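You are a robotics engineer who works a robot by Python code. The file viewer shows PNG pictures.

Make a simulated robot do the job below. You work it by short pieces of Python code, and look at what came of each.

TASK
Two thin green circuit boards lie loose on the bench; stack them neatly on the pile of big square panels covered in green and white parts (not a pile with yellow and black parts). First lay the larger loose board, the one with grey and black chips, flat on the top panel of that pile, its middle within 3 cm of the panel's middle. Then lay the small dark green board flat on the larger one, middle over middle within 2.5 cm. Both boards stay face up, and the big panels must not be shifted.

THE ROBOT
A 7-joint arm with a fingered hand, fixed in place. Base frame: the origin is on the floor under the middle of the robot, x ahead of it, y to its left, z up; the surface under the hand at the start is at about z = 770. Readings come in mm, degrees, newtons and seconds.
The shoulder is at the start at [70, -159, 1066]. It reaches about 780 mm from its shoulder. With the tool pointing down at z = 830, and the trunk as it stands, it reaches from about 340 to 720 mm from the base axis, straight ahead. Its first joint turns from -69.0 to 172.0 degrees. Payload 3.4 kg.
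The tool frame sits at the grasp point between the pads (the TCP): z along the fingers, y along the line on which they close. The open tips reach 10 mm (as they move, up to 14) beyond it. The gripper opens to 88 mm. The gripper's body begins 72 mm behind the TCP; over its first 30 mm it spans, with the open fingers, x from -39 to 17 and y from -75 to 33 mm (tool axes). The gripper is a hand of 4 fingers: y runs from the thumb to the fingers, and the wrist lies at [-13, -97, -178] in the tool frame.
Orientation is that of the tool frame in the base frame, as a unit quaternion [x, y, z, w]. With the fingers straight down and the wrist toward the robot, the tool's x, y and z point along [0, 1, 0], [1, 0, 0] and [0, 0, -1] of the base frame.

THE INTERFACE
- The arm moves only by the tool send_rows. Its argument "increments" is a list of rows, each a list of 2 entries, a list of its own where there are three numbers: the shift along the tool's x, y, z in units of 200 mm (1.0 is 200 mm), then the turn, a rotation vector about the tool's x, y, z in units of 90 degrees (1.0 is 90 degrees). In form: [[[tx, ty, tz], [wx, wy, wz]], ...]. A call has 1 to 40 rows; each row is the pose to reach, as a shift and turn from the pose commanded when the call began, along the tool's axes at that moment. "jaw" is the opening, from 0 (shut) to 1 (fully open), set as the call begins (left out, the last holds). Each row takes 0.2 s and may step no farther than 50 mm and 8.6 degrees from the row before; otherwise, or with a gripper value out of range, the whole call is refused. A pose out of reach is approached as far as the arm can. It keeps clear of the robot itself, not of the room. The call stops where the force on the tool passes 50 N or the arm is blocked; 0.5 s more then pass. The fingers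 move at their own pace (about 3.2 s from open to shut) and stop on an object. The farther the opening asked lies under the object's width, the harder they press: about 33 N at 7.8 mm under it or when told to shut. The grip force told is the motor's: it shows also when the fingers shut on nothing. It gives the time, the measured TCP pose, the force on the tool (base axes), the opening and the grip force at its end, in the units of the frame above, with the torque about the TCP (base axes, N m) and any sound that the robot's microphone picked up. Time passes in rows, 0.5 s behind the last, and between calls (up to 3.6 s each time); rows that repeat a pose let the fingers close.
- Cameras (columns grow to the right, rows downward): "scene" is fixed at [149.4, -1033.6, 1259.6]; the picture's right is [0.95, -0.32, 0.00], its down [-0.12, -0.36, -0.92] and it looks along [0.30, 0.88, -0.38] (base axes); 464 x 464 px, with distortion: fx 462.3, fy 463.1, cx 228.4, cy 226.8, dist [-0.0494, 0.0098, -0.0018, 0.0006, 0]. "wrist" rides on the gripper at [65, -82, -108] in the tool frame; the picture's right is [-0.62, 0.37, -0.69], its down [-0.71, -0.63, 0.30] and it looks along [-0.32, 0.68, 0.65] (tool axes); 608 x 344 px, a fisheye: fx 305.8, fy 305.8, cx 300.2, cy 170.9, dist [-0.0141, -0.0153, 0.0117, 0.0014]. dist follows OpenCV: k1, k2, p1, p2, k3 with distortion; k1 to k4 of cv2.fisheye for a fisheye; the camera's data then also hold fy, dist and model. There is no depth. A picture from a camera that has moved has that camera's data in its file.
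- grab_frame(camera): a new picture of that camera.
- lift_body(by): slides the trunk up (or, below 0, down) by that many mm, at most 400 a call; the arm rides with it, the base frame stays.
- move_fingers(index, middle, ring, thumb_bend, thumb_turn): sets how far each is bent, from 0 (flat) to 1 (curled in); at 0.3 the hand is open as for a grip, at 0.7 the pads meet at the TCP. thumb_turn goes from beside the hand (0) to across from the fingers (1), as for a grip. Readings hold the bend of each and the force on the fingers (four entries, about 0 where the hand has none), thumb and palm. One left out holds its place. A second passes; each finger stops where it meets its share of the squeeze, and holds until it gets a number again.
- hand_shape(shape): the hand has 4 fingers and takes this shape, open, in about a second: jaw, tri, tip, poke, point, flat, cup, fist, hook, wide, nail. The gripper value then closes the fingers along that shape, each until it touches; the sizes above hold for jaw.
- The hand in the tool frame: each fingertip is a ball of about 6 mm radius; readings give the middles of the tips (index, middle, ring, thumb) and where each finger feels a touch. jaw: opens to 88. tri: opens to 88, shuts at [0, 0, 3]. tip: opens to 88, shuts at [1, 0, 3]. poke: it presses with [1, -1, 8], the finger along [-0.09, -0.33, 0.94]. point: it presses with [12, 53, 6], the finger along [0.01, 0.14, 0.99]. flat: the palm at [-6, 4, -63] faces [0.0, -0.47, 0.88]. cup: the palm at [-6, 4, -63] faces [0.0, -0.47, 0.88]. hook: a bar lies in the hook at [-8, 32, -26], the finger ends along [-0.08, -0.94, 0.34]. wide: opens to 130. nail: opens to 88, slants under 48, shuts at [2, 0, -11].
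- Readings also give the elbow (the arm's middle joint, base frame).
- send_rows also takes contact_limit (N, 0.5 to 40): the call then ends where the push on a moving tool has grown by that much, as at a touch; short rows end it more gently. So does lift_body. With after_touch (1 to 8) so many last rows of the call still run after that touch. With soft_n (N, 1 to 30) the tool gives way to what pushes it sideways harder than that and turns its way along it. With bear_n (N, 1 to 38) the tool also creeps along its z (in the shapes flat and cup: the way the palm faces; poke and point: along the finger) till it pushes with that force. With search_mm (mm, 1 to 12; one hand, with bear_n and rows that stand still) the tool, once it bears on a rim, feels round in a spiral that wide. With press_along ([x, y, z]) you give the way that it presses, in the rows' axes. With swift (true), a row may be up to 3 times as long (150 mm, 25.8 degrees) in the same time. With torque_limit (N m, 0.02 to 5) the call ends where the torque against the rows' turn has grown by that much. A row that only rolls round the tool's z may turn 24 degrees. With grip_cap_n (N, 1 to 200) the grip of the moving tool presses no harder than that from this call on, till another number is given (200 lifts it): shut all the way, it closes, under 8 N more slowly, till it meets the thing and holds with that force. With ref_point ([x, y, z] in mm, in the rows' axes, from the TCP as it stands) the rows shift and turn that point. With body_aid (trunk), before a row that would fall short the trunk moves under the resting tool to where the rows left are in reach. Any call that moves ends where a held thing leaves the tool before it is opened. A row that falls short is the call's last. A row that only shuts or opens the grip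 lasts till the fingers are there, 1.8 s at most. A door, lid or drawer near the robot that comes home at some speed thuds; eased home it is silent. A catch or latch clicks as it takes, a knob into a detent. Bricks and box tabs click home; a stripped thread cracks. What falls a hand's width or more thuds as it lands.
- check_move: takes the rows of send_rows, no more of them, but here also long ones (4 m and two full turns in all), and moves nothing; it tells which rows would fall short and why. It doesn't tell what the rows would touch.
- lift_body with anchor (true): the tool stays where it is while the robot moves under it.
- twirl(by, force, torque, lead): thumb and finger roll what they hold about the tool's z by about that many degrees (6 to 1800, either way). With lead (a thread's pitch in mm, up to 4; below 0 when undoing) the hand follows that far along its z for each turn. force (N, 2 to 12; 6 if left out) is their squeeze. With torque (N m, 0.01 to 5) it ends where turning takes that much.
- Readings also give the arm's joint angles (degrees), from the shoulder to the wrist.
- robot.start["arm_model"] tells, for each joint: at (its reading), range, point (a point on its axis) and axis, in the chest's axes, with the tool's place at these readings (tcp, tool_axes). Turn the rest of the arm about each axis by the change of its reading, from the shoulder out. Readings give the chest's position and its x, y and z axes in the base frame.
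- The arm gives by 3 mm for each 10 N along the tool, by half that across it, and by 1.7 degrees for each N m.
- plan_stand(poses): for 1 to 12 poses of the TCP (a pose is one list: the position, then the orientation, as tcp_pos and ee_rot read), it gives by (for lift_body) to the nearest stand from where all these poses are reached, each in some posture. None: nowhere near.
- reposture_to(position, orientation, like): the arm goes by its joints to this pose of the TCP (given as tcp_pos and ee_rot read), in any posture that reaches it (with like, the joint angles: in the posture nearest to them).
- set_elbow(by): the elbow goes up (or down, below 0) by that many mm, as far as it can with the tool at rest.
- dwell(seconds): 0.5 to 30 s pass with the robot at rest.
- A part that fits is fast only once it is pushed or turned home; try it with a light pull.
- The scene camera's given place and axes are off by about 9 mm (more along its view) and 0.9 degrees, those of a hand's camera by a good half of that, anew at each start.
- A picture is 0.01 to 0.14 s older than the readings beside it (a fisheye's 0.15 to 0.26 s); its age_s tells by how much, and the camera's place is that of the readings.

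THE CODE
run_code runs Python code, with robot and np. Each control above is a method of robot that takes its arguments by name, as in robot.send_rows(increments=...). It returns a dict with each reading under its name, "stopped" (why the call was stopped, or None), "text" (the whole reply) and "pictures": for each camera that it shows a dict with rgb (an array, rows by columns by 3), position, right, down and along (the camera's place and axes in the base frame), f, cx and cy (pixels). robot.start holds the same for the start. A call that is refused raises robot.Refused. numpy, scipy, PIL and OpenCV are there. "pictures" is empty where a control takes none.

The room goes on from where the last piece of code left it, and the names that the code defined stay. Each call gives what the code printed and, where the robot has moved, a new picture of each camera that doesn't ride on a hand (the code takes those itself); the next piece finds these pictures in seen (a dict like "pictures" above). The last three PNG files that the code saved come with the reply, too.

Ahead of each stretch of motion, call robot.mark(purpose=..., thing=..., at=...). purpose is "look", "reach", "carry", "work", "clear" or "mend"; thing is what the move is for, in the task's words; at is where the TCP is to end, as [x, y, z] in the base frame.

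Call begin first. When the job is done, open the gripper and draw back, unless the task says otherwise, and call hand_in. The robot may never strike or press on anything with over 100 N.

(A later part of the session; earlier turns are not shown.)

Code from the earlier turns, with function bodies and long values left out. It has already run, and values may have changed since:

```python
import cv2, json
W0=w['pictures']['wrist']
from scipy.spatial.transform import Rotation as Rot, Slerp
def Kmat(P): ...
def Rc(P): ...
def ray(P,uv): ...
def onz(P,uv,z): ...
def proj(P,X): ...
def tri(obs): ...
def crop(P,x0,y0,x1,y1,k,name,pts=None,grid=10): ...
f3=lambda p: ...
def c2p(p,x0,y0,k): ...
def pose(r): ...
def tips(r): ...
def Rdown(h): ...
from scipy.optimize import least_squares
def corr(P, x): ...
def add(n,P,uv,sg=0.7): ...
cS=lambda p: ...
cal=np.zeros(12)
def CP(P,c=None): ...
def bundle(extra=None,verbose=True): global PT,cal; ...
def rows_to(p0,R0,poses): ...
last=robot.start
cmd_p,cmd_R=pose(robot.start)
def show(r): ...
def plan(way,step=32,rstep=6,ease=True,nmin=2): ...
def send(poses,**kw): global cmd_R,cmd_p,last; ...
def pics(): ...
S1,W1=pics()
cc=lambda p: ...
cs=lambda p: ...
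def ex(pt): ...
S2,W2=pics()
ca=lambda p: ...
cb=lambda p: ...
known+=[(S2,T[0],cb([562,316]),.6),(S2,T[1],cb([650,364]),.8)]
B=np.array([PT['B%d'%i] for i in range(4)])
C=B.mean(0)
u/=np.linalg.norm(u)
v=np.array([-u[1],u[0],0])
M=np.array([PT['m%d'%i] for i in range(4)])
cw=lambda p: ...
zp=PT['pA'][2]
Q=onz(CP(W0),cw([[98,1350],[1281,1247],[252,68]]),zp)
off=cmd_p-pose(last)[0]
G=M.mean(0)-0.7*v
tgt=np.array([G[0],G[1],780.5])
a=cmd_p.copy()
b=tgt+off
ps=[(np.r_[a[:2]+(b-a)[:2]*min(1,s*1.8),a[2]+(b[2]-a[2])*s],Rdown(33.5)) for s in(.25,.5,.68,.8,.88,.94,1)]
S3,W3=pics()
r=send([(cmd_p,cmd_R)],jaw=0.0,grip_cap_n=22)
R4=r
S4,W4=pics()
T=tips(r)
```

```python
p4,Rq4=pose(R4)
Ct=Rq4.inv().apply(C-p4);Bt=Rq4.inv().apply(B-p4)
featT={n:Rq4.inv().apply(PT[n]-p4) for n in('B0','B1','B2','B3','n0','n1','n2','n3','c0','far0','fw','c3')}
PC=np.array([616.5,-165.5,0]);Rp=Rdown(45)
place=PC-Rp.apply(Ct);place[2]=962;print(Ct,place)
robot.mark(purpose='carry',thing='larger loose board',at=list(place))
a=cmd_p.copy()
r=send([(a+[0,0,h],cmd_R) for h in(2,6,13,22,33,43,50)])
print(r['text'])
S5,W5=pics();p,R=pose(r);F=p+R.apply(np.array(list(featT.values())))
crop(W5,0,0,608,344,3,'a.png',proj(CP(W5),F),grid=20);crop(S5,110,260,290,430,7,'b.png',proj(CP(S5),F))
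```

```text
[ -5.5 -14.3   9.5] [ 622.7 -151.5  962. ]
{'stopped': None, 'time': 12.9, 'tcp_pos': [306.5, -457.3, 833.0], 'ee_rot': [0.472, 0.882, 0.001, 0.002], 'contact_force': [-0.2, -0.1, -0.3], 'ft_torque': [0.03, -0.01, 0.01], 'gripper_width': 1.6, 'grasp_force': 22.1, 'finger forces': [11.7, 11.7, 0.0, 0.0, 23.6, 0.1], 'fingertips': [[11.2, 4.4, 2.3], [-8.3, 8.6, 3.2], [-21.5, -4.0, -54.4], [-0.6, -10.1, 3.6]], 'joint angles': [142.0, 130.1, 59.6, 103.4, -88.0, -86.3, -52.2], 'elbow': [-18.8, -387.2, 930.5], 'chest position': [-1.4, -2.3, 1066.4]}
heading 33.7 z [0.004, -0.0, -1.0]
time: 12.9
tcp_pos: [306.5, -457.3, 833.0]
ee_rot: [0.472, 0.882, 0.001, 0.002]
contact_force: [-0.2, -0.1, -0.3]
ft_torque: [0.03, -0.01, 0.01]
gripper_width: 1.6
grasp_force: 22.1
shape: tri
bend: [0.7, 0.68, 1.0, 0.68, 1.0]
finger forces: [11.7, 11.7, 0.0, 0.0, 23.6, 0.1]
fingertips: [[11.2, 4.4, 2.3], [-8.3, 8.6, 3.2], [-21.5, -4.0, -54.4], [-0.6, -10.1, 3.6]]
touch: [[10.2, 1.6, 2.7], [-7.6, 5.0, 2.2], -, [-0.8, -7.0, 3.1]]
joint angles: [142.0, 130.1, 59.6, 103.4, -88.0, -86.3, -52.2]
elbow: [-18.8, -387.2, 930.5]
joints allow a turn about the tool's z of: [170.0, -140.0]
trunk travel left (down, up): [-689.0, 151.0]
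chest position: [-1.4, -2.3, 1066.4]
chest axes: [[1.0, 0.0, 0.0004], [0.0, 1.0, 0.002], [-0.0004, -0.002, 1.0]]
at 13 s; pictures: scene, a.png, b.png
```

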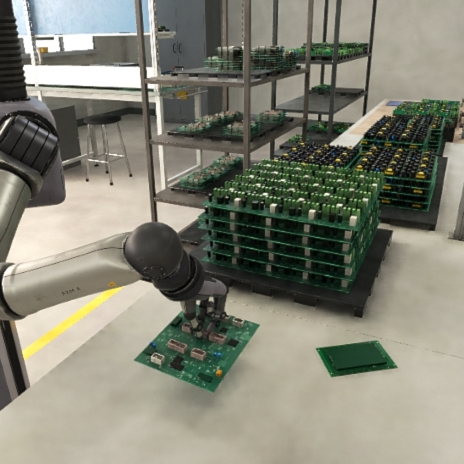

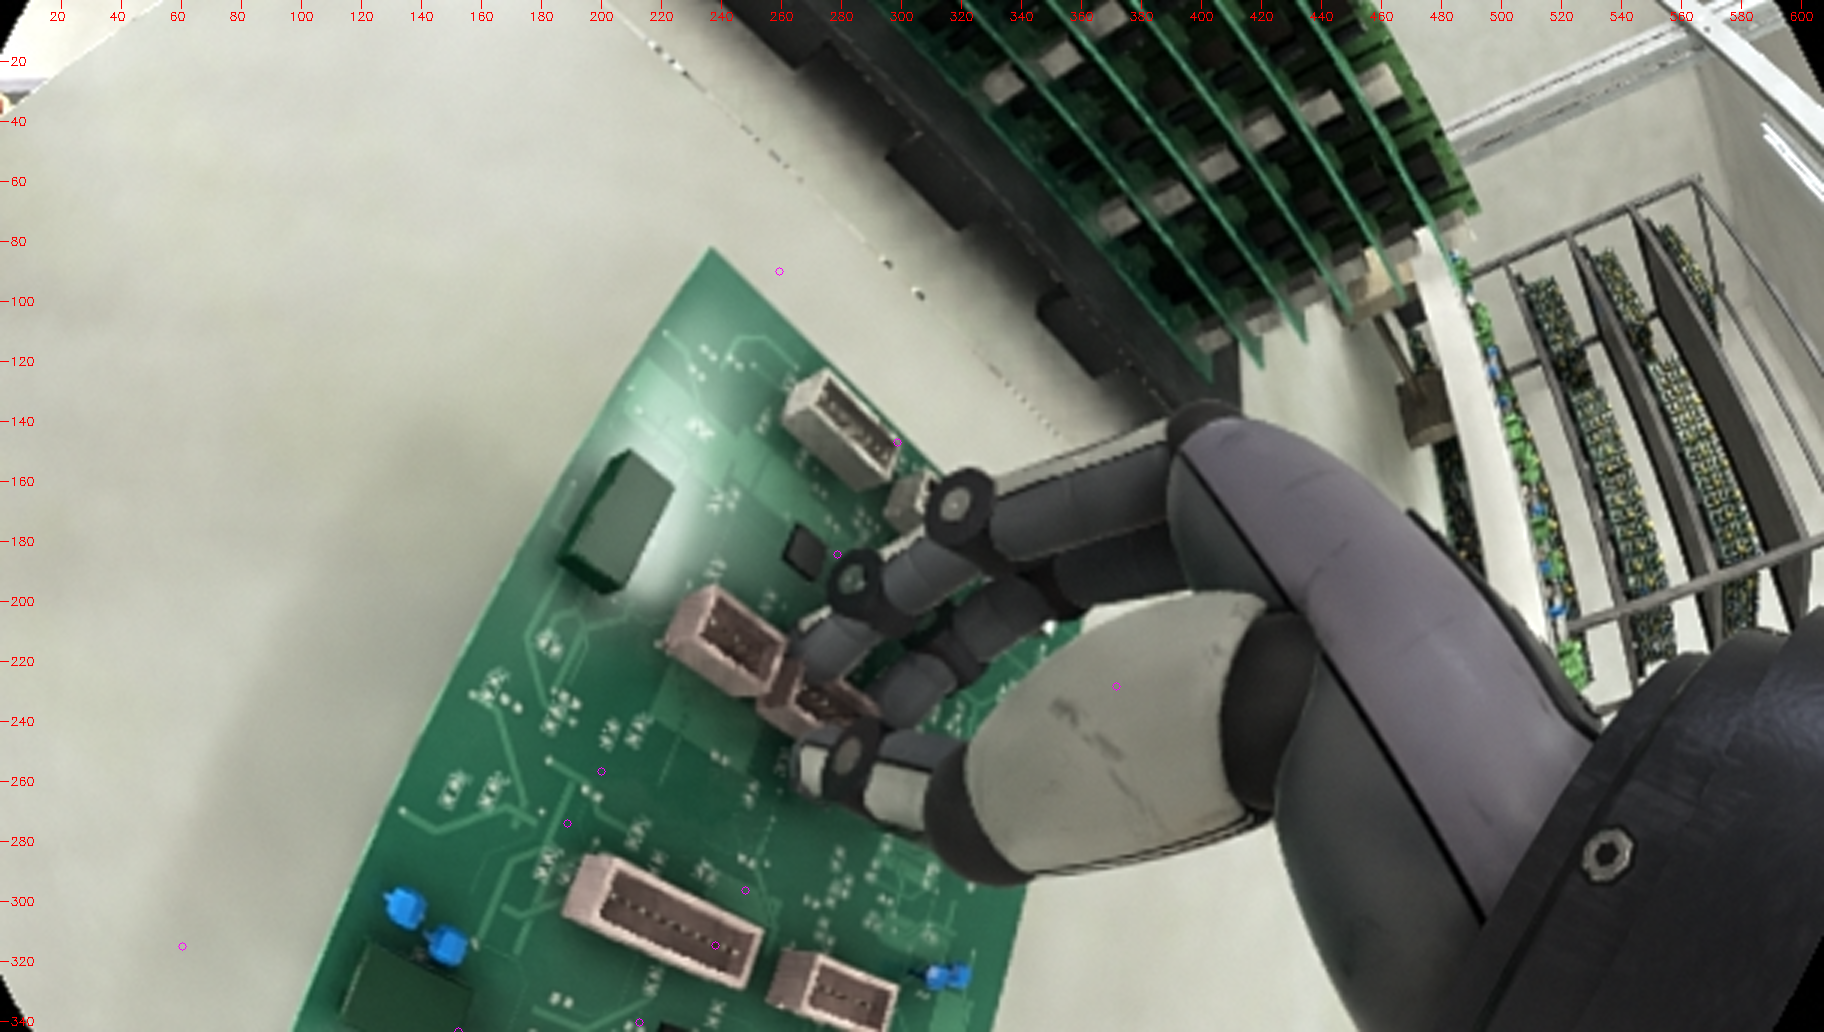

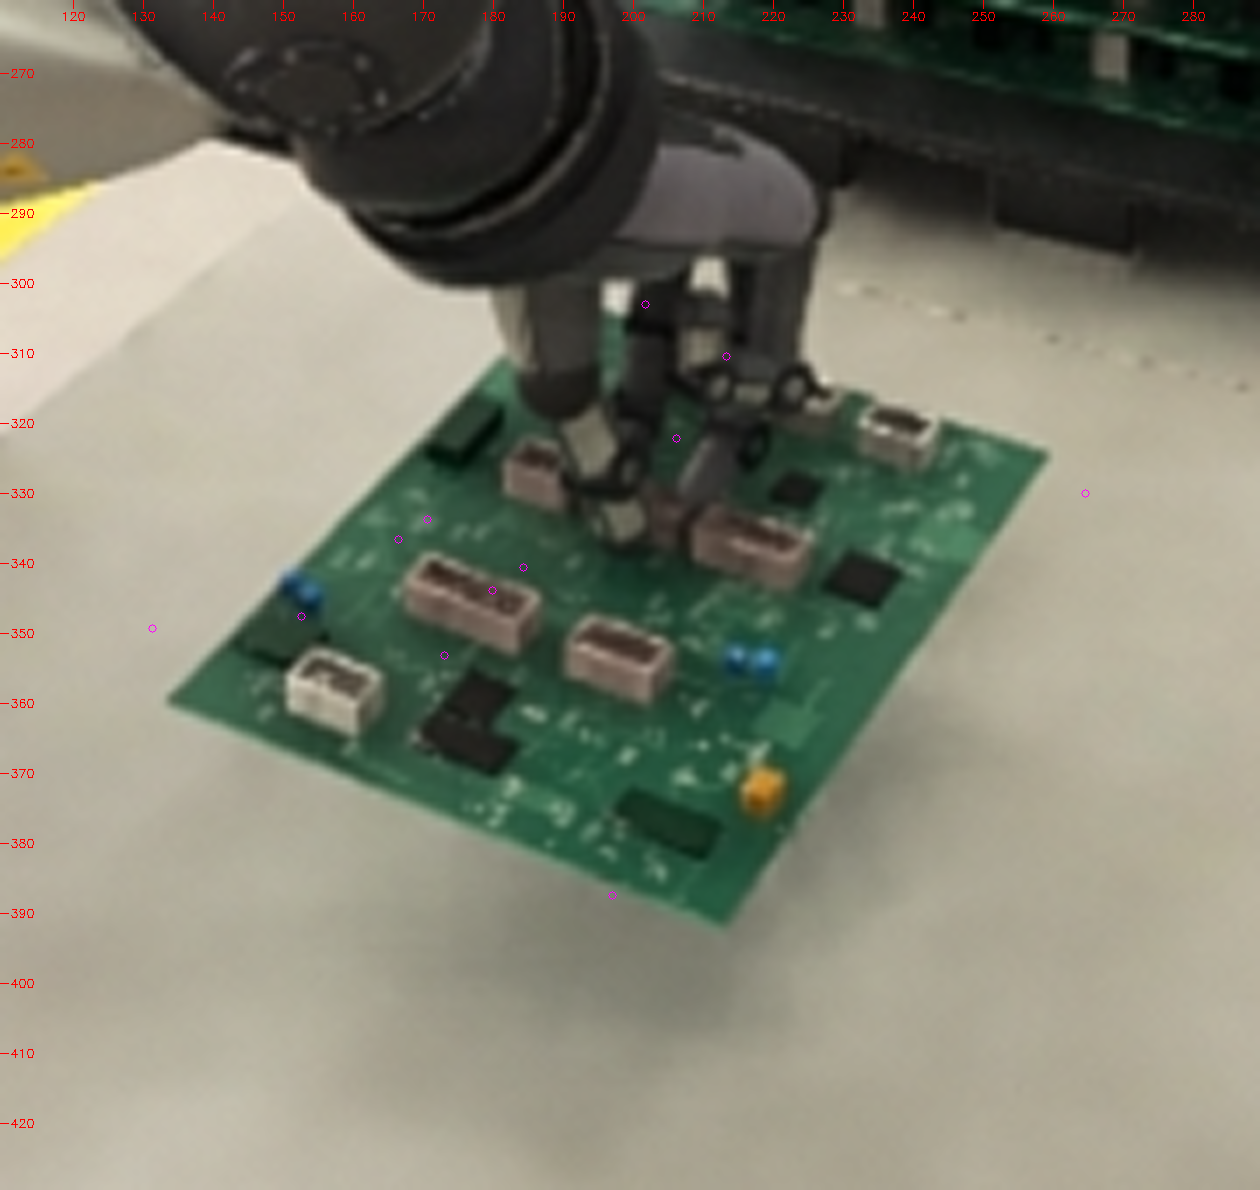

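```python
RB=np.stack([u,v,[0,0,1]],1);LB={n:(PT[n]-C)@RB for n in PT if n[0] in 'Bmncf'}
def fitboard(ob,x0,L=None):
    L=L or LB
    def res(x):
        R=Rot.from_euler('ZYX',x[3:],degrees=True)
        return np.concatenate([proj(P,x[:3]+R.apply(L[n]))[0]-np.ravel(uv) for n,P,uv in ob])
    o=least_squares(res,x0,loss='soft_l1');return o.x,np.abs(o.fun).max()
ca=lambda p:c2p(p,0,0,3);cb=lambda p:c2p(p,110,260,7)
w,s_=CP(W5),CP(S5)
ob=[('B0',w,ca([711,246])),('far0',w,ca([853,424])),('c0',w,ca([807,550])),('n1',w,ca([610,853])),('n2',w,ca([764,930])),('n3',w,ca([746,990])),('B1',s_,cb([1052,454])),('B2',s_,cb([727,929])),('B3',s_,cb([164,700])),('c2',s_,cb([863,578])),('c1',s_,cb([797,489])),('fw',s_,cb([335,674]))]
x,e=fitboard(ob,np.r_[C+[0,0,50],44,0,0]);print(x,e)
Rb=Rot.from_euler('ZYX',x[3:],degrees=True)
print('touch in board frame',Rb.inv().apply(p+R.apply([[10.2,1.6,2.7],[-7.6,5,2.2],[-.8,-7,3.1]])-x[:3]))
print('tips',Rb.inv().apply(tips(last)-x[:3]))
g=robot.grab_frame(camera='wrist');print({k:v for k,v in g.items() if k!='pictures'})
W6=g['pictures']['wrist']
crop(W5,190,170,340,300,8,'a.png');crop(W6,190,170,340,300,8,'b.png')
```

```text
[ 297.7 -471.9  821.7   44.9   -2.     3. ] 0.9193491977218002
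touch in board frame [[20.4 14.2  7.1]
 [20.3 -3.8  8.6]
 [ 9.8  5.1  7.6]]
tips [[ 23.3  14.7   7.4]
 [ 23.6  -5.3   7.6]
 [ 10.5 -12.5  66.2]
 [  6.8   5.9   7.1]]
{'stopped': None, 'text': 'taken', 'taken': ''}
at 13 s; pictures: a.png, b.png
```

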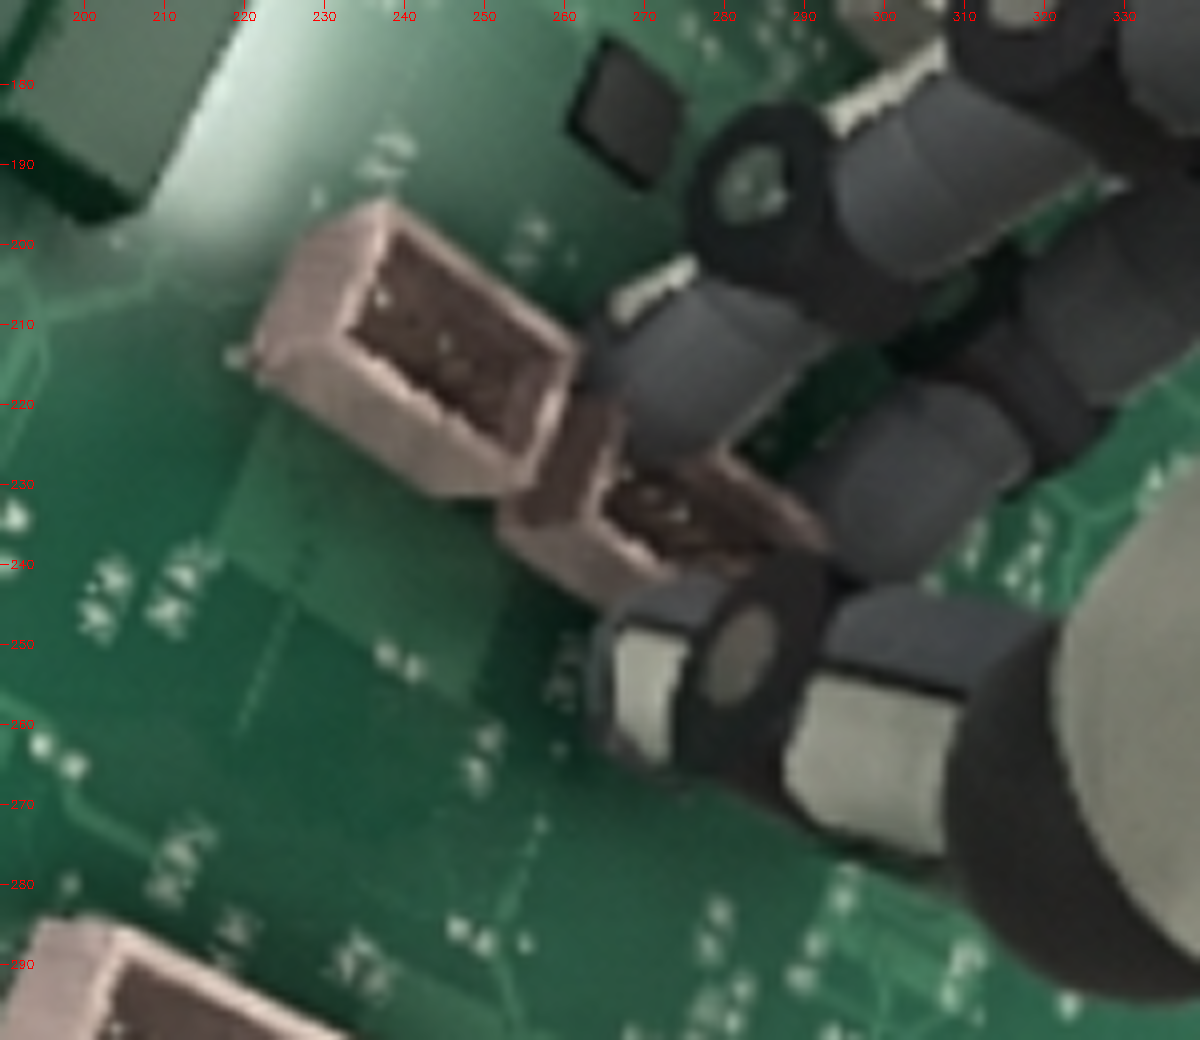

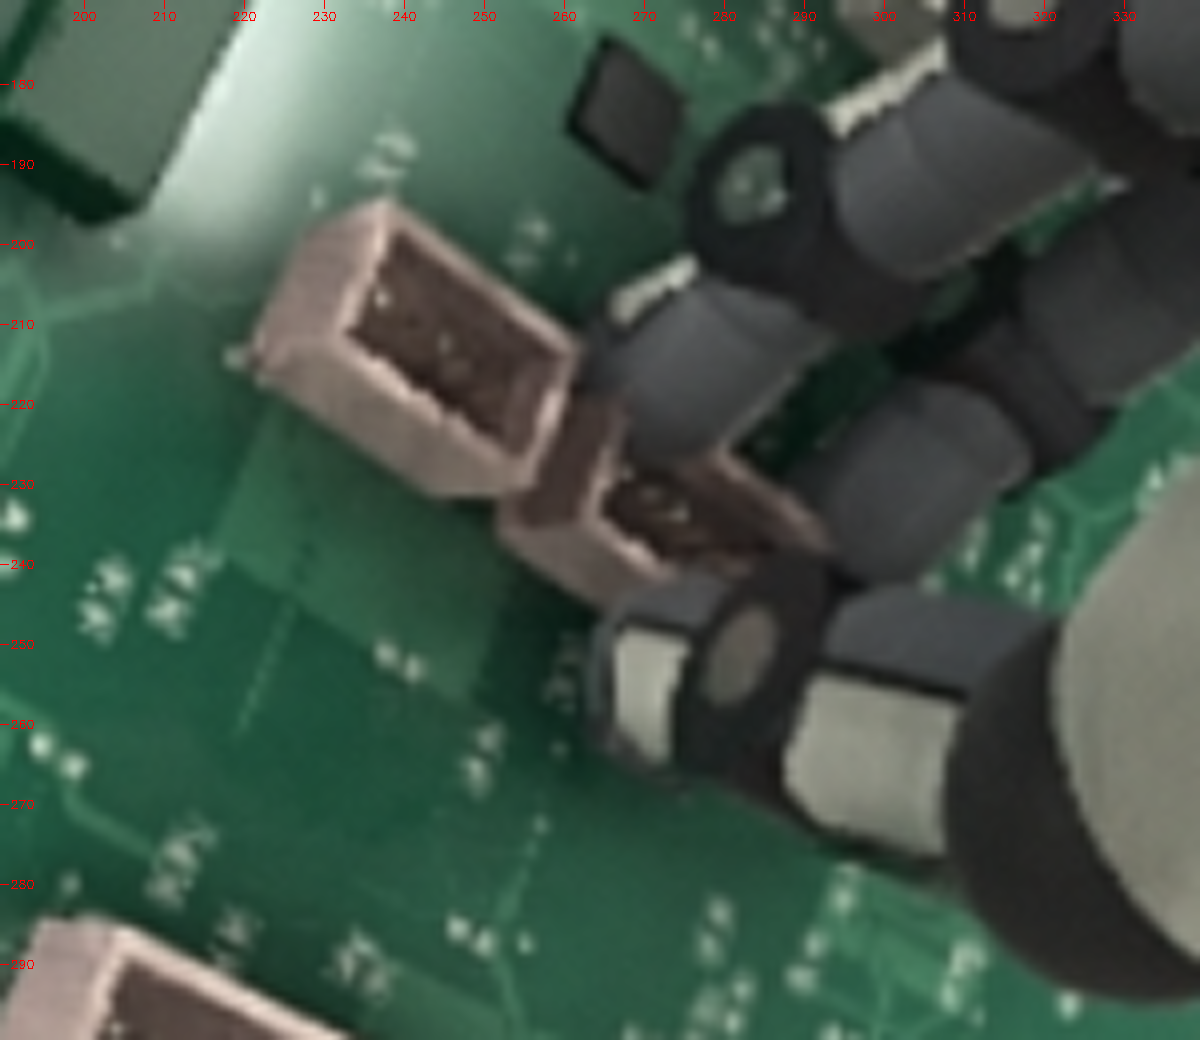

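```python
r=robot.dwell(seconds=1.0);print(r['text']);last=r
S7,W7=pics()
def flow(A,Bp,pts):
    a=cv2.cvtColor(A['rgb'],cv2.COLOR_RGB2GRAY);b=cv2.cvtColor(Bp['rgb'],cv2.COLOR_RGB2GRAY)
    p=np.array(pts,np.float32).reshape(-1,1,2);q,st,_=cv2.calcOpticalFlowPyrLK(a,b,p,None,winSize=(17,17),maxLevel=2);return (q-p).reshape(-1,2)
wp=[np.ravel(o[2]) for o in ob[:6]]
print(flow(W5,W7,wp))
crop(W7,190,170,340,300,8,'b.png')
```

```text
time: 13.9
tcp_pos: [306.7, -457.5, 833.1]
ee_rot: [0.472, 0.882, 0.001, 0.002]
contact_force: [-0.2, -0.3, 0.3]
mean force: [-0.16, -0.06, -0.92]
ft_torque: [-0.01, 0.01, 0.01]
gripper_width: 0.6
grasp_force: 21.8
shape: tri
bend: [0.65, 0.71, 1.0, 0.69, 0.98]
finger forces: [16.2, 7.6, 0.0, 0.1, 23.9, 0.0]
fingertips: [[7.8, 10.0, 3.3], [-6.3, 4.6, 2.5], [-21.5, -4.0, -54.4], [7.4, -7.9, 3.2]]
touch: [[8.7, 6.7, 4.1], [-4.8, 1.4, 1.8], -, [6.5, -4.2, 2.8]]
joint angles: [142.0, 130.1, 59.6, 103.3, -87.9, -86.2, -52.2]
elbow: [-18.8, -387.2, 930.5]
trunk travel left (down, up): [-689.0, 151.0]
chest position: [-1.4, -2.4, 1066.4]
chest axes: [[1.0, 0.0, 0.0003], [0.0, 1.0, 0.002], [-0.0003, -0.002, 1.0]]
[[  5.1  43.6]
 [-15.6   1.9]
 [  7.4  35.2]
 [ 21.2  -5.2]
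 [-12.4   2.9]
 [-11.9  -3.1]]
at 14 s; pictures: scene, b.png
```

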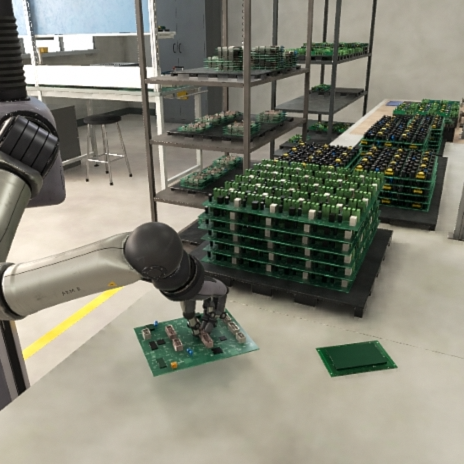

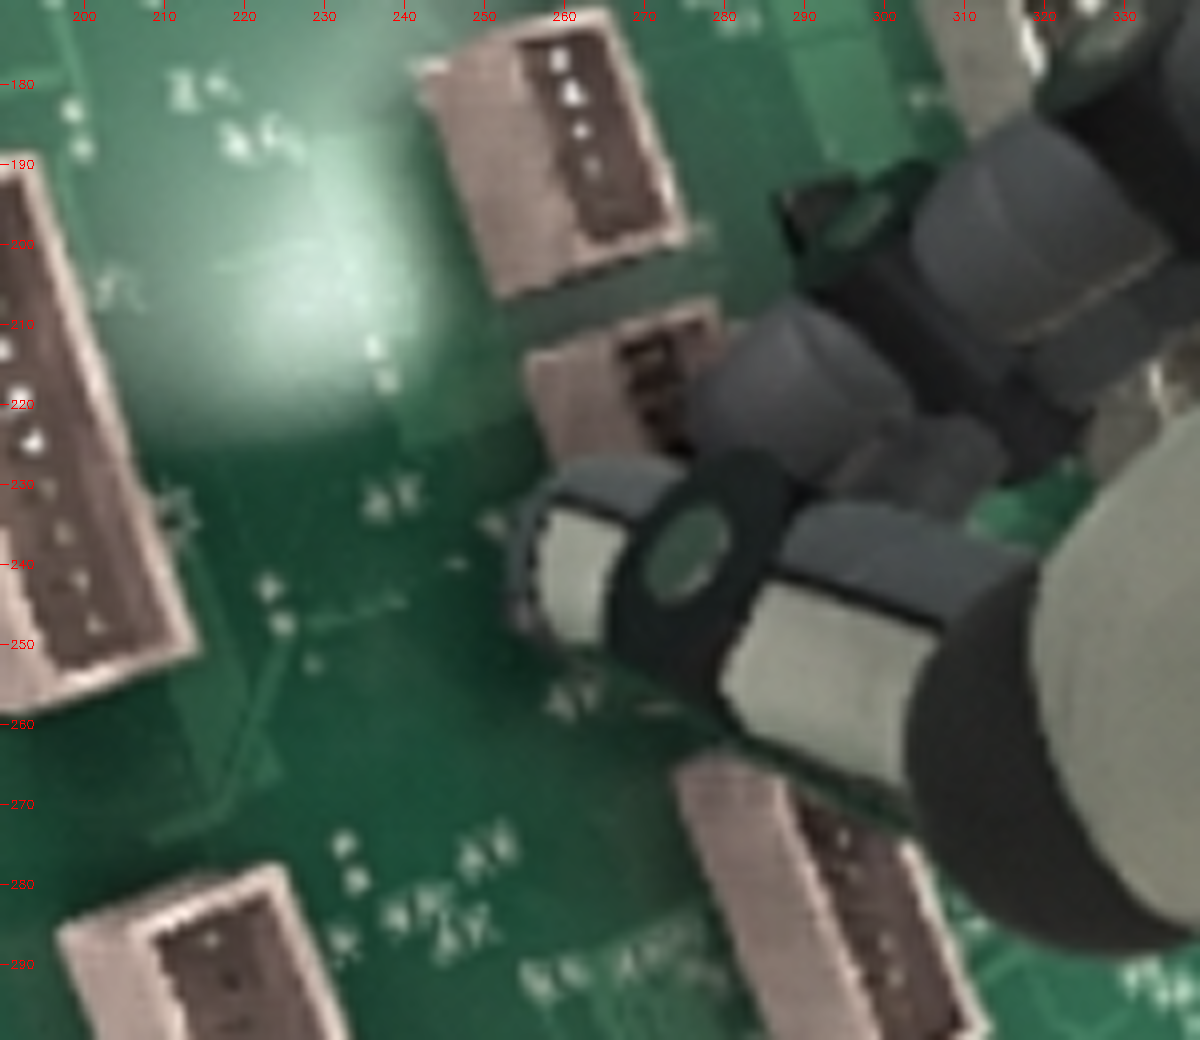

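```python
crop(W7,0,0,608,344,3,'a.png',grid=20);crop(S7,110,260,290,430,7,'b.png')
```

```text
at 14 s; pictures: a.png, b.png
```

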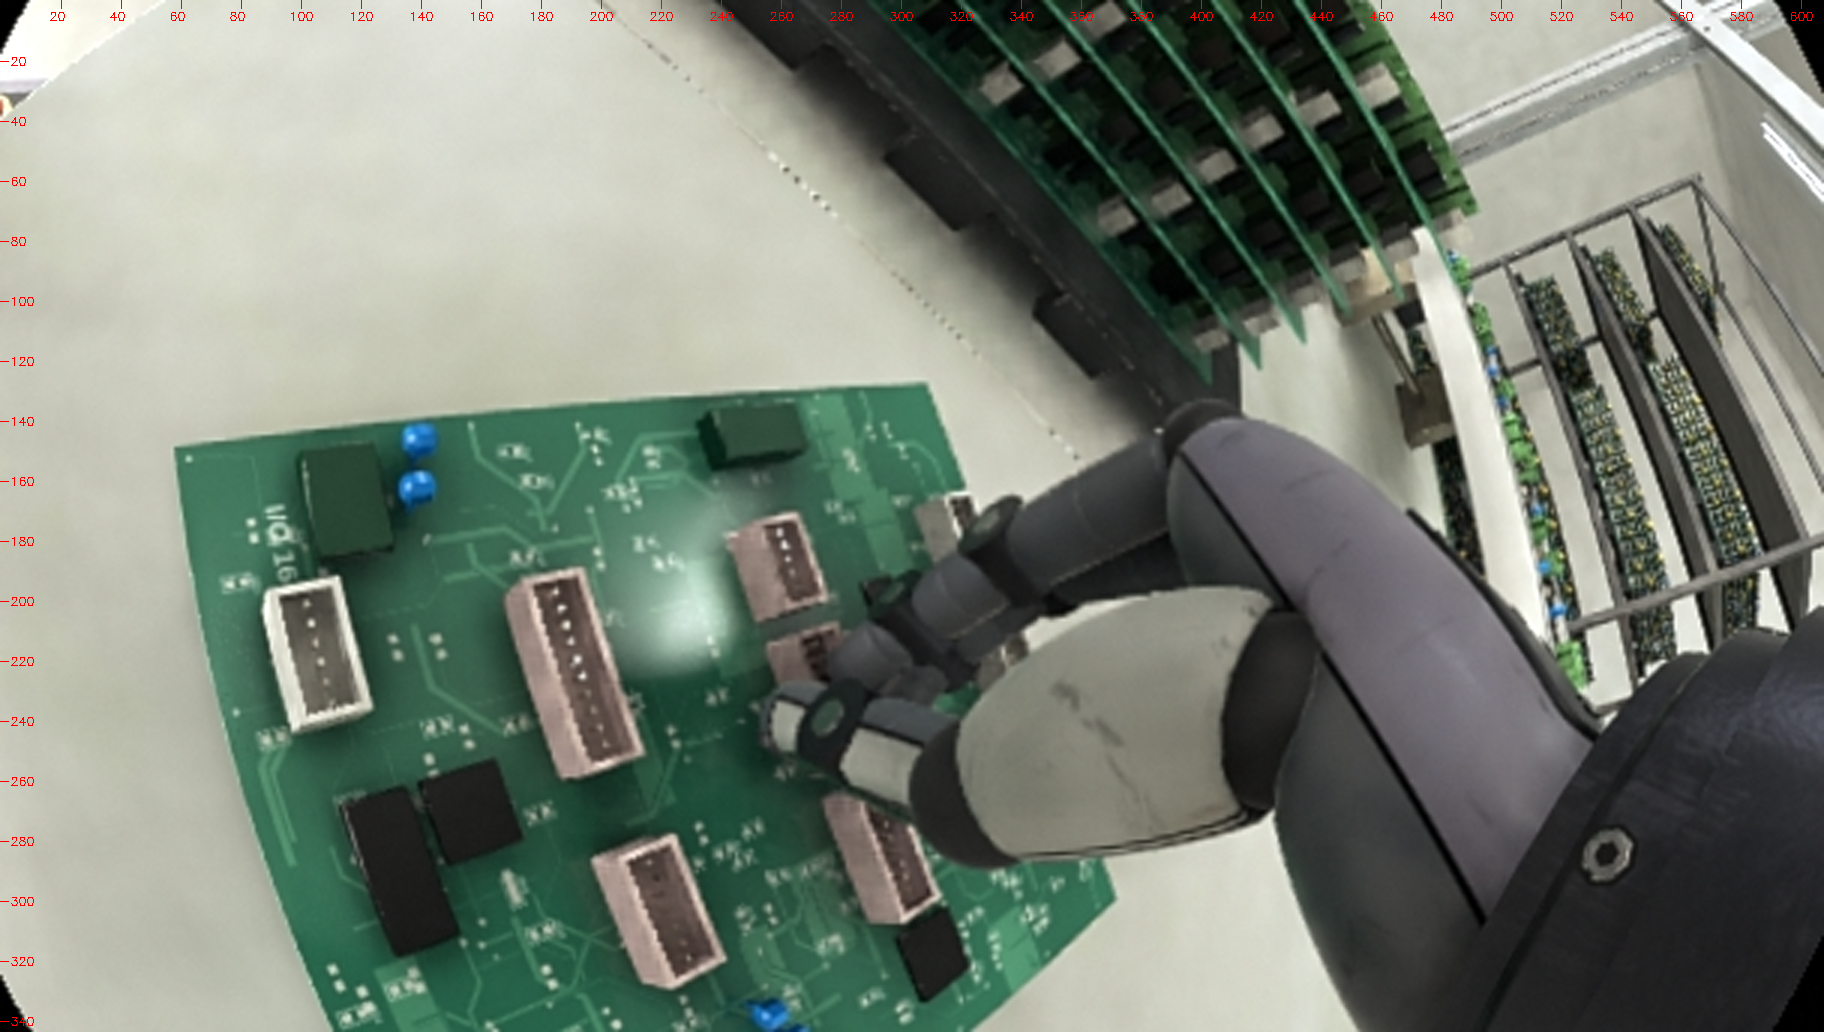

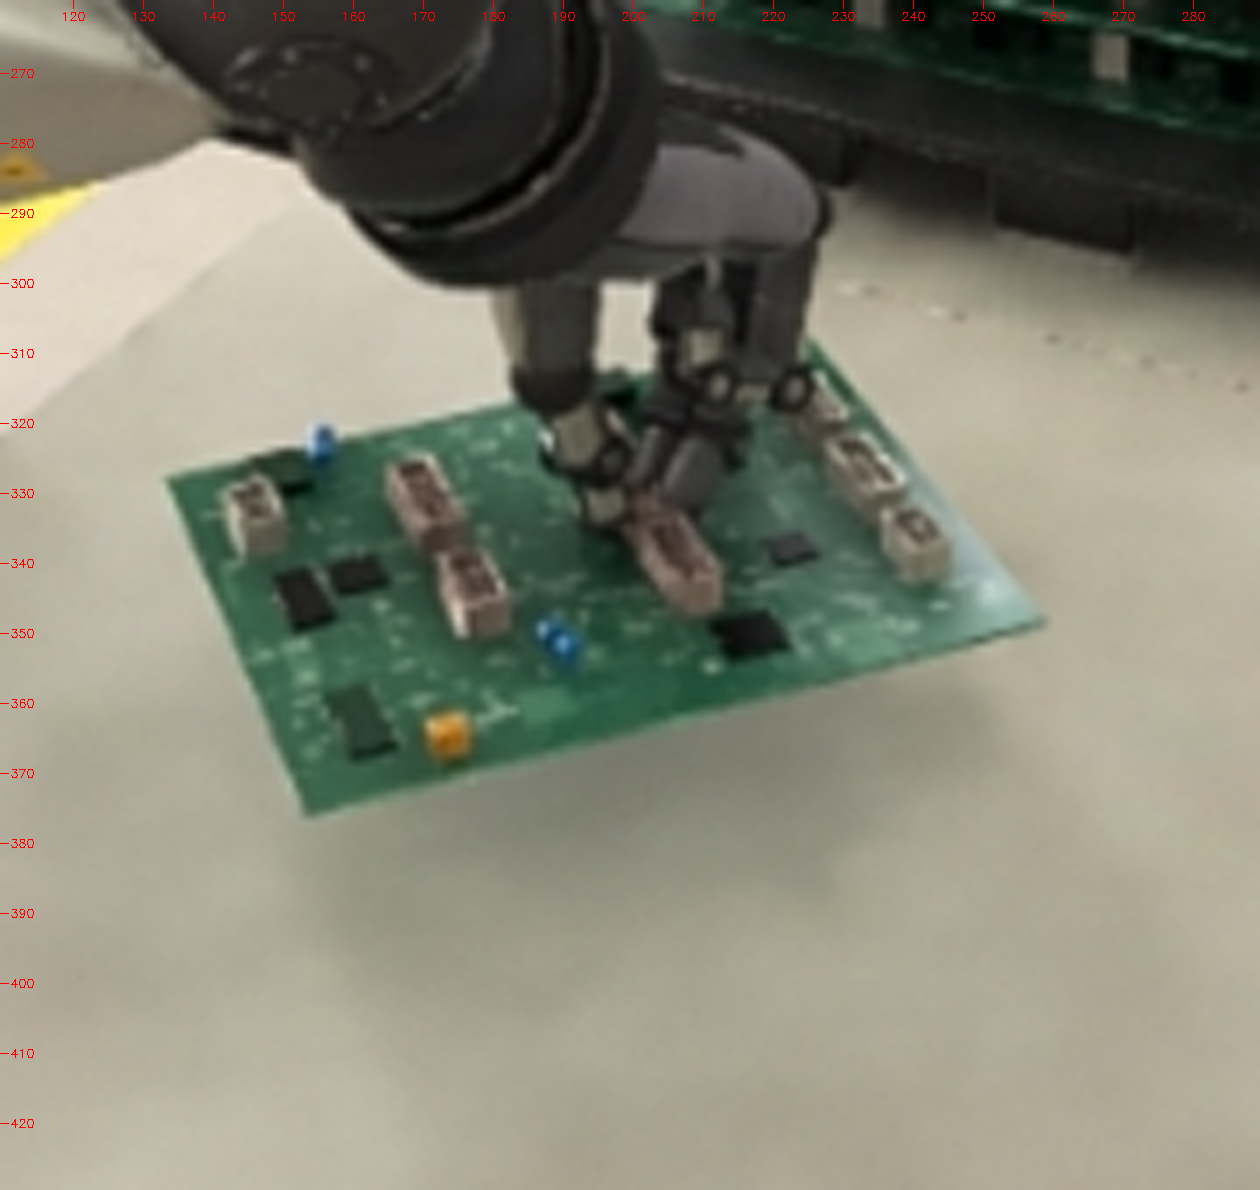

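```python
w,s_=CP(W7),CP(S7)
obw=[('B0',w,ca([927,381])),('B3',w,ca([173,446])),('B1',w,ca([1117,899])),('fw',w,ca([322,652])),('n1',w,ca([584,567])),('n2',w,ca([645,757])),('c3',w,ca([472,811])),('c2',w,ca([934,954]))]
obs_=[('B1',s_,cb([1050,622])),('B2',s_,cb([306,818])),('B3',s_,cb([163,478])),('c2',s_,cb([750,633])),('c1',s_,cb([791,547])),('fw',s_,cb([255,499])),('c3',s_,cb([358,573]))]
print(W7['age_s'],fitboard(obw,np.r_[C+[0,0,50],5,0,0]));print(S7['age_s'],fitboard(obs_,np.r_[C+[0,0,50],5,0,0]))
print(W5['age_s'],fitboard(ob[:6],np.r_[C+[0,0,50],45,0,0]));print(S5['age_s'],fitboard(ob[6:],np.r_[C+[0,0,50],45,0,0]))
x,e=fitboard(obw+obs_,np.r_[C+[0,0,50],5,0,0]);print(x,e)
p,R=pose(last);Rb=Rot.from_euler('ZYX',x[3:],degrees=True)
print('touch in board frame',Rb.inv().apply(p+R.apply([[8.7,6.7,4.1],[-4.8,1.4,1.8],[6.5,-4.2,2.8]])-x[:3]))
print('tips',Rb.inv().apply(tips(last)-x[:3]))
print(x[:3]+Rb.apply([LB['B%d'%i] for i in range(4)]))
```

```text
0.159 (array([ 290.1, -461.9,  822.3,    0.5,   -0. ,   -2. ]), np.float64(2.102010443986586))
0.055 (array([ 289.9, -463.4,  824. ,    4.4,    1.5,   -2.6]), np.float64(0.10484281083341784))
0.162 (array([ 296.7, -471.8,  823.1,   44.4,   -1. ,    2.8]), np.float64(0.7261202525791361))
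0.024 (array([ 297.2, -473.7,  823.1,   45.1,   -2.3,    3.6]), np.float64(0.4077081456462679))
[ 290.3 -461.9  822.2    0.6   -0.2   -2.2] 3.644469264197596
touch in board frame [[17.3 14.9  7.3]
 [20.3  0.6  9.1]
 [ 9.4  7.   8.3]]
tips [[ 20.6  15.9   8.2]
 [ 23.8   1.1   8.4]
 [ 24.8 -18.5  64.6]
 [  5.8   5.8   7.9]]
[[ 369.6 -395.9  820. ]
 [ 371.1 -526.   825. ]
 [ 210.6 -528.   824.4]
 [ 209.9 -397.5  819.3]]
at 14 s; pictures: none, as the robot has not moved
```

```python
a=cmd_p.copy()
robot.mark(purpose='mend',thing='larger loose board',at=[304.3,-456.6,782])
r=send([(a-[0,0,h],cmd_R) for h in(9,22,35,43,47.5,49.5)],grip_cap_n=10)
print(r['text'])
R8=r;S8,W8=pics()
crop(W8,0,0,608,344,3,'a.png',grid=20);crop(S8,110,260,290,430,7,'b.png')
```

```text
{'stopped': 'stopped in row 5: the held thing left the tool; the commanded pose is now the measured one', 'time': 15.7, 'tcp_pos': [305.9, -458.0, 790.2], 'ee_rot': [0.472, 0.882, 0.001, 0.002], 'contact_force': [-0.8, -0.7, 2.0], 'ft_torque': [-0.03, 0.0, 0.02], 'gripper_width': 0.1, 'grasp_force': 10.9, 'finger forces': [0.0, 0.0, 0.1, 0.1, 0.0, 0.0], 'fingertips': [[6.9, 4.2, 4.5], [-7.5, 1.9, 1.5], [-20.8, -5.8, -48.6], [0.7, -1.1, 0.9]], 'joint angles': [142.2, 132.4, 54.1, 100.9, -90.0, -81.5, -56.5], 'elbow': [-21.9, -381.1, 916.8], 'chest position': [-1.6, -2.2, 1065.9]}
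heading 33.7 z [0.004, -0.0, -1.0]
time: 15.7
tcp_pos: [305.9, -458.0, 790.2]
ee_rot: [0.472, 0.882, 0.001, 0.002]
contact_force: [-0.8, -0.7, 2.0]
ft_torque: [-0.03, 0.0, 0.02]
gripper_width: 0.1
grasp_force: 10.9
shape: tri
bend: [0.7, 0.71, 0.97, 0.7, 1.0]
finger forces: [0.0, 0.0, 0.1, 0.1, 0.0, 0.0]
fingertips: [[6.9, 4.2, 4.5], [-7.5, 1.9, 1.5], [-20.8, -5.8, -48.6], [0.7, -1.1, 0.9]]
joint angles: [142.2, 132.4, 54.1, 100.9, -90.0, -81.5, -56.5]
elbow: [-21.9, -381.1, 916.8]
joints allow a turn about the tool's z of: [170.0, -80.0]
trunk travel left (down, up): [-689.0, 151.0]
chest position: [-1.6, -2.2, 1065.9]
chest axes: [[1.0, 0.0, 0.0006], [0.0, 1.0, 0.0018], [-0.0006, -0.0018, 1.0]]
stopped in row 5: the held thing left the tool; the commanded pose is now the measured one
at 16 s; pictures: scene, a.png, b.png
```

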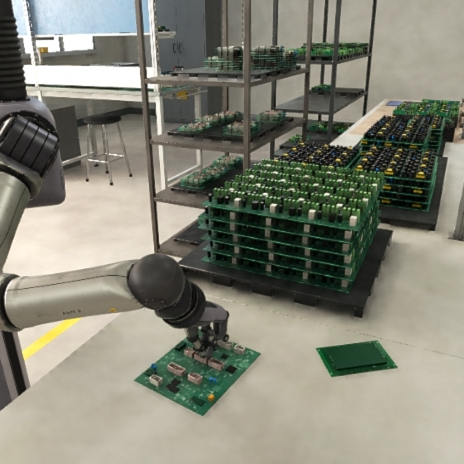

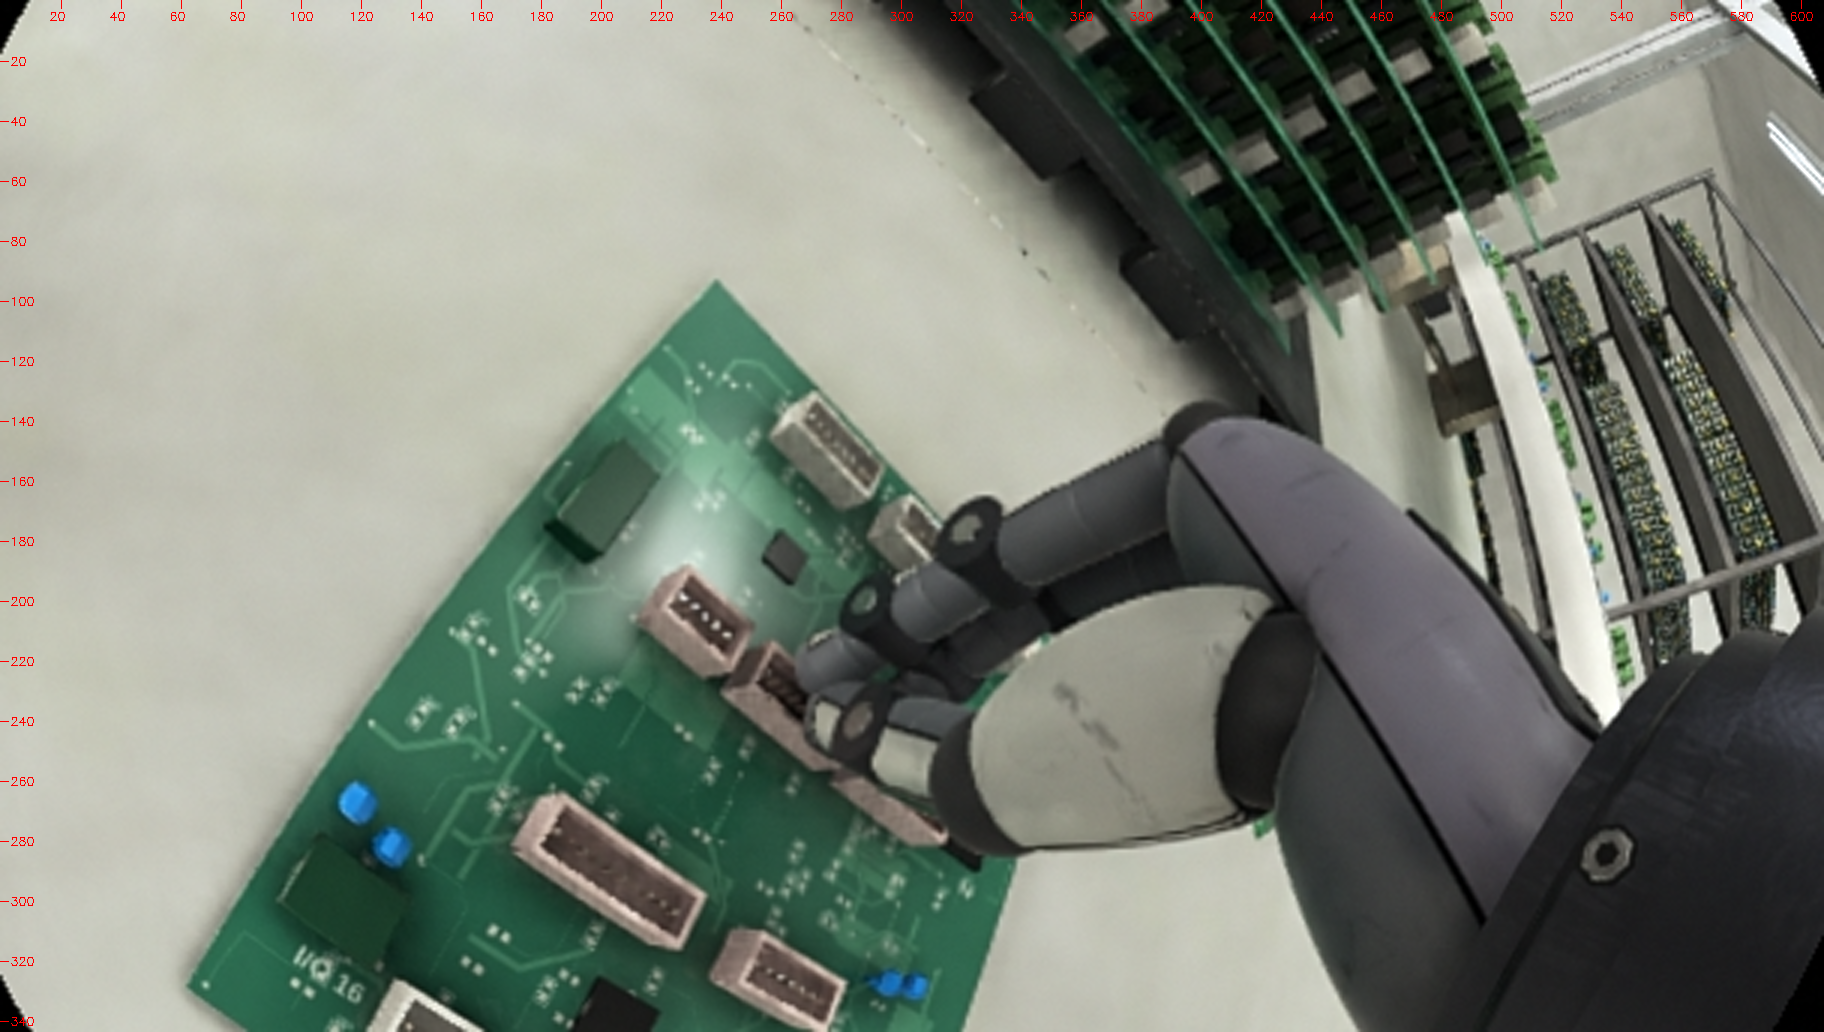

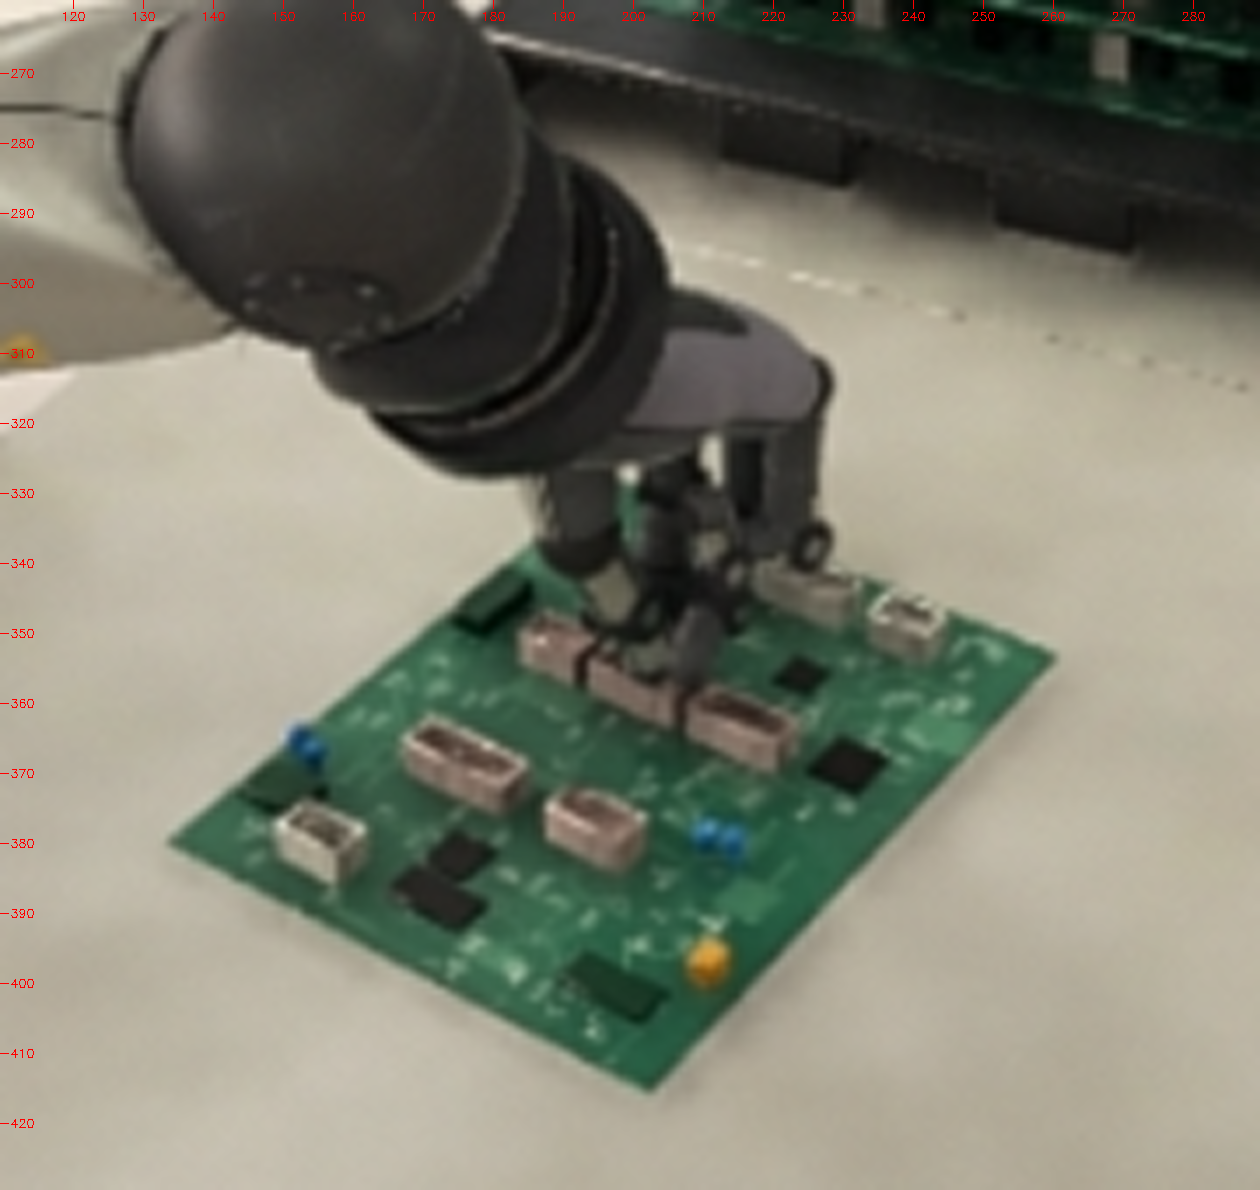

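```python
w,s_=CP(W8),CP(S8)
obw=[('B0',w,ca([716,279])),('B3',w,ca([185,987])),('far0',w,ca([842,441])),('c0',w,ca([786,556])),('n1',w,ca([562,793])),('n2',w,ca([708,899])),('n3',w,ca([682,949]))]
obs_=[('B1',s_,cb([1060,656])),('B2',s_,cb([651,1094])),('B3',s_,cb([166,842])),('c2',s_,cb([848,764])),('c1',s_,cb([802,675])),('fw',s_,cb([321,824])),('c3',s_,cb([461,854]))]
print(fitboard(obw,np.r_[C,35,0,0]),fitboard(obs_,np.r_[C,35,0,0]))
x,e=fitboard(obw+obs_,np.r_[C,35,0,0]);print(x,e);xb=x
for nm,pp in{'nearR':cc([[988,497],[1029,424],[1202,553],[1153,635]]),'midR':c2p([[447,922],[490,864],[637,995],[597,1060]],145,130,7),'nearL':cc([[638,218],[698,141],[938,348],[881,437]])}.items():
    print(nm,((onz(CP(W1),pp,780.9)-C)@RB)[:,:2].T)
Rb=Rot.from_euler('Z',x[3],degrees=True)
print(Rb.inv().apply(tips(last)-x[:3]))
```

```text
(array([ 295.3, -469.2,  771.5,   37.5,    0.2,   -0.8]), np.float64(1.0397596211444124)) (array([ 295.6, -469.5,  772.6,   37.7,    0.3,   -0.1]), np.float64(0.3503243383578649))
[ 295.3 -469.2  771.7   37.5    0.3   -0.8] 1.1698712262524964
nearR [[-33.  -24.9 -24.8 -34.3]
 [ -3.4  -2.9 -24.  -24. ]]
midR [[ 10.3  19.1  18.7   9. ]
 [ -9.4 -10.  -34.  -33.8]]
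nearL [[-33.5 -24.5 -24.7 -34.7]
 [ 36.7  36.5   8.2   7.9]]
[[ 19.9   9.   14. ]
 [ 16.6  -5.2  17. ]
 [  7.9 -17.8  67.1]
 [ 14.2   3.2  17.6]]
at 16 s; pictures: none, as the robot has not moved
```

```python
G=xb[:3]+Rb.apply([-8.3,-9.5,0]);Rg=Rdown(37.5);print(G)
robot.mark(purpose='mend',thing='larger loose board',at=[G[0],G[1],781])
a=cmd_p.copy();sl=Slerp([0,1],Rot.concatenate([cmd_R,Rg]))
ps=[]
for i in range(1,11):
    s=i/10;ss=s*s*(3-2*s)
    ps.append((np.r_[a[:2]+(G-a)[:2]*ss,a[2]+(795-a[2])*min(1,i/2)],sl(ss)))
r=send(ps,jaw=0.74,grip_cap_n=14)
S9,W9=pics();T=tips(r)
print(Rb.inv().apply(T-xb[:3]))
crop(W9,150,130,400,344,6,'a.png',proj(CP(W9),T));crop(S9,150,315,250,400,12,'b.png')
```

```text
[ 294.5 -481.8  771.7]
{'stopped': None, 'time': 18.2, 'tcp_pos': [294.7, -481.9, 792.9], 'ee_rot': [0.445, 0.896, 0.001, 0.002], 'contact_force': [0.0, 0.2, 0.1], 'ft_torque': [-0.02, -0.02, 0.0], 'gripper_width': 65.6, 'grasp_force': 0.0, 'finger forces': [0.0, 0.0, 0.1, 0.0, 0.0, 0.0], 'fingertips': [[6.8, 38.4, 3.2], [-6.9, 37.7, 2.6], [-20.6, -6.0, -46.5], [0.2, -39.9, 3.0]], 'joint angles': [141.6, 130.0, 56.1, 94.9, -86.5, -84.7, -63.9], 'elbow': [-18.2, -387.2, 930.5], 'chest position': [-1.4, -2.3, 1066.0]}
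heading 37.2 z [0.004, 0.0, -1.0]
[[ 30.2  -3.1  18.1]
 [ 29.5 -16.8  18.8]
 [-14.5 -30.2  67.7]
 [-48.1  -9.3  18.1]]
at 18 s; pictures: scene, a.png, b.png
```

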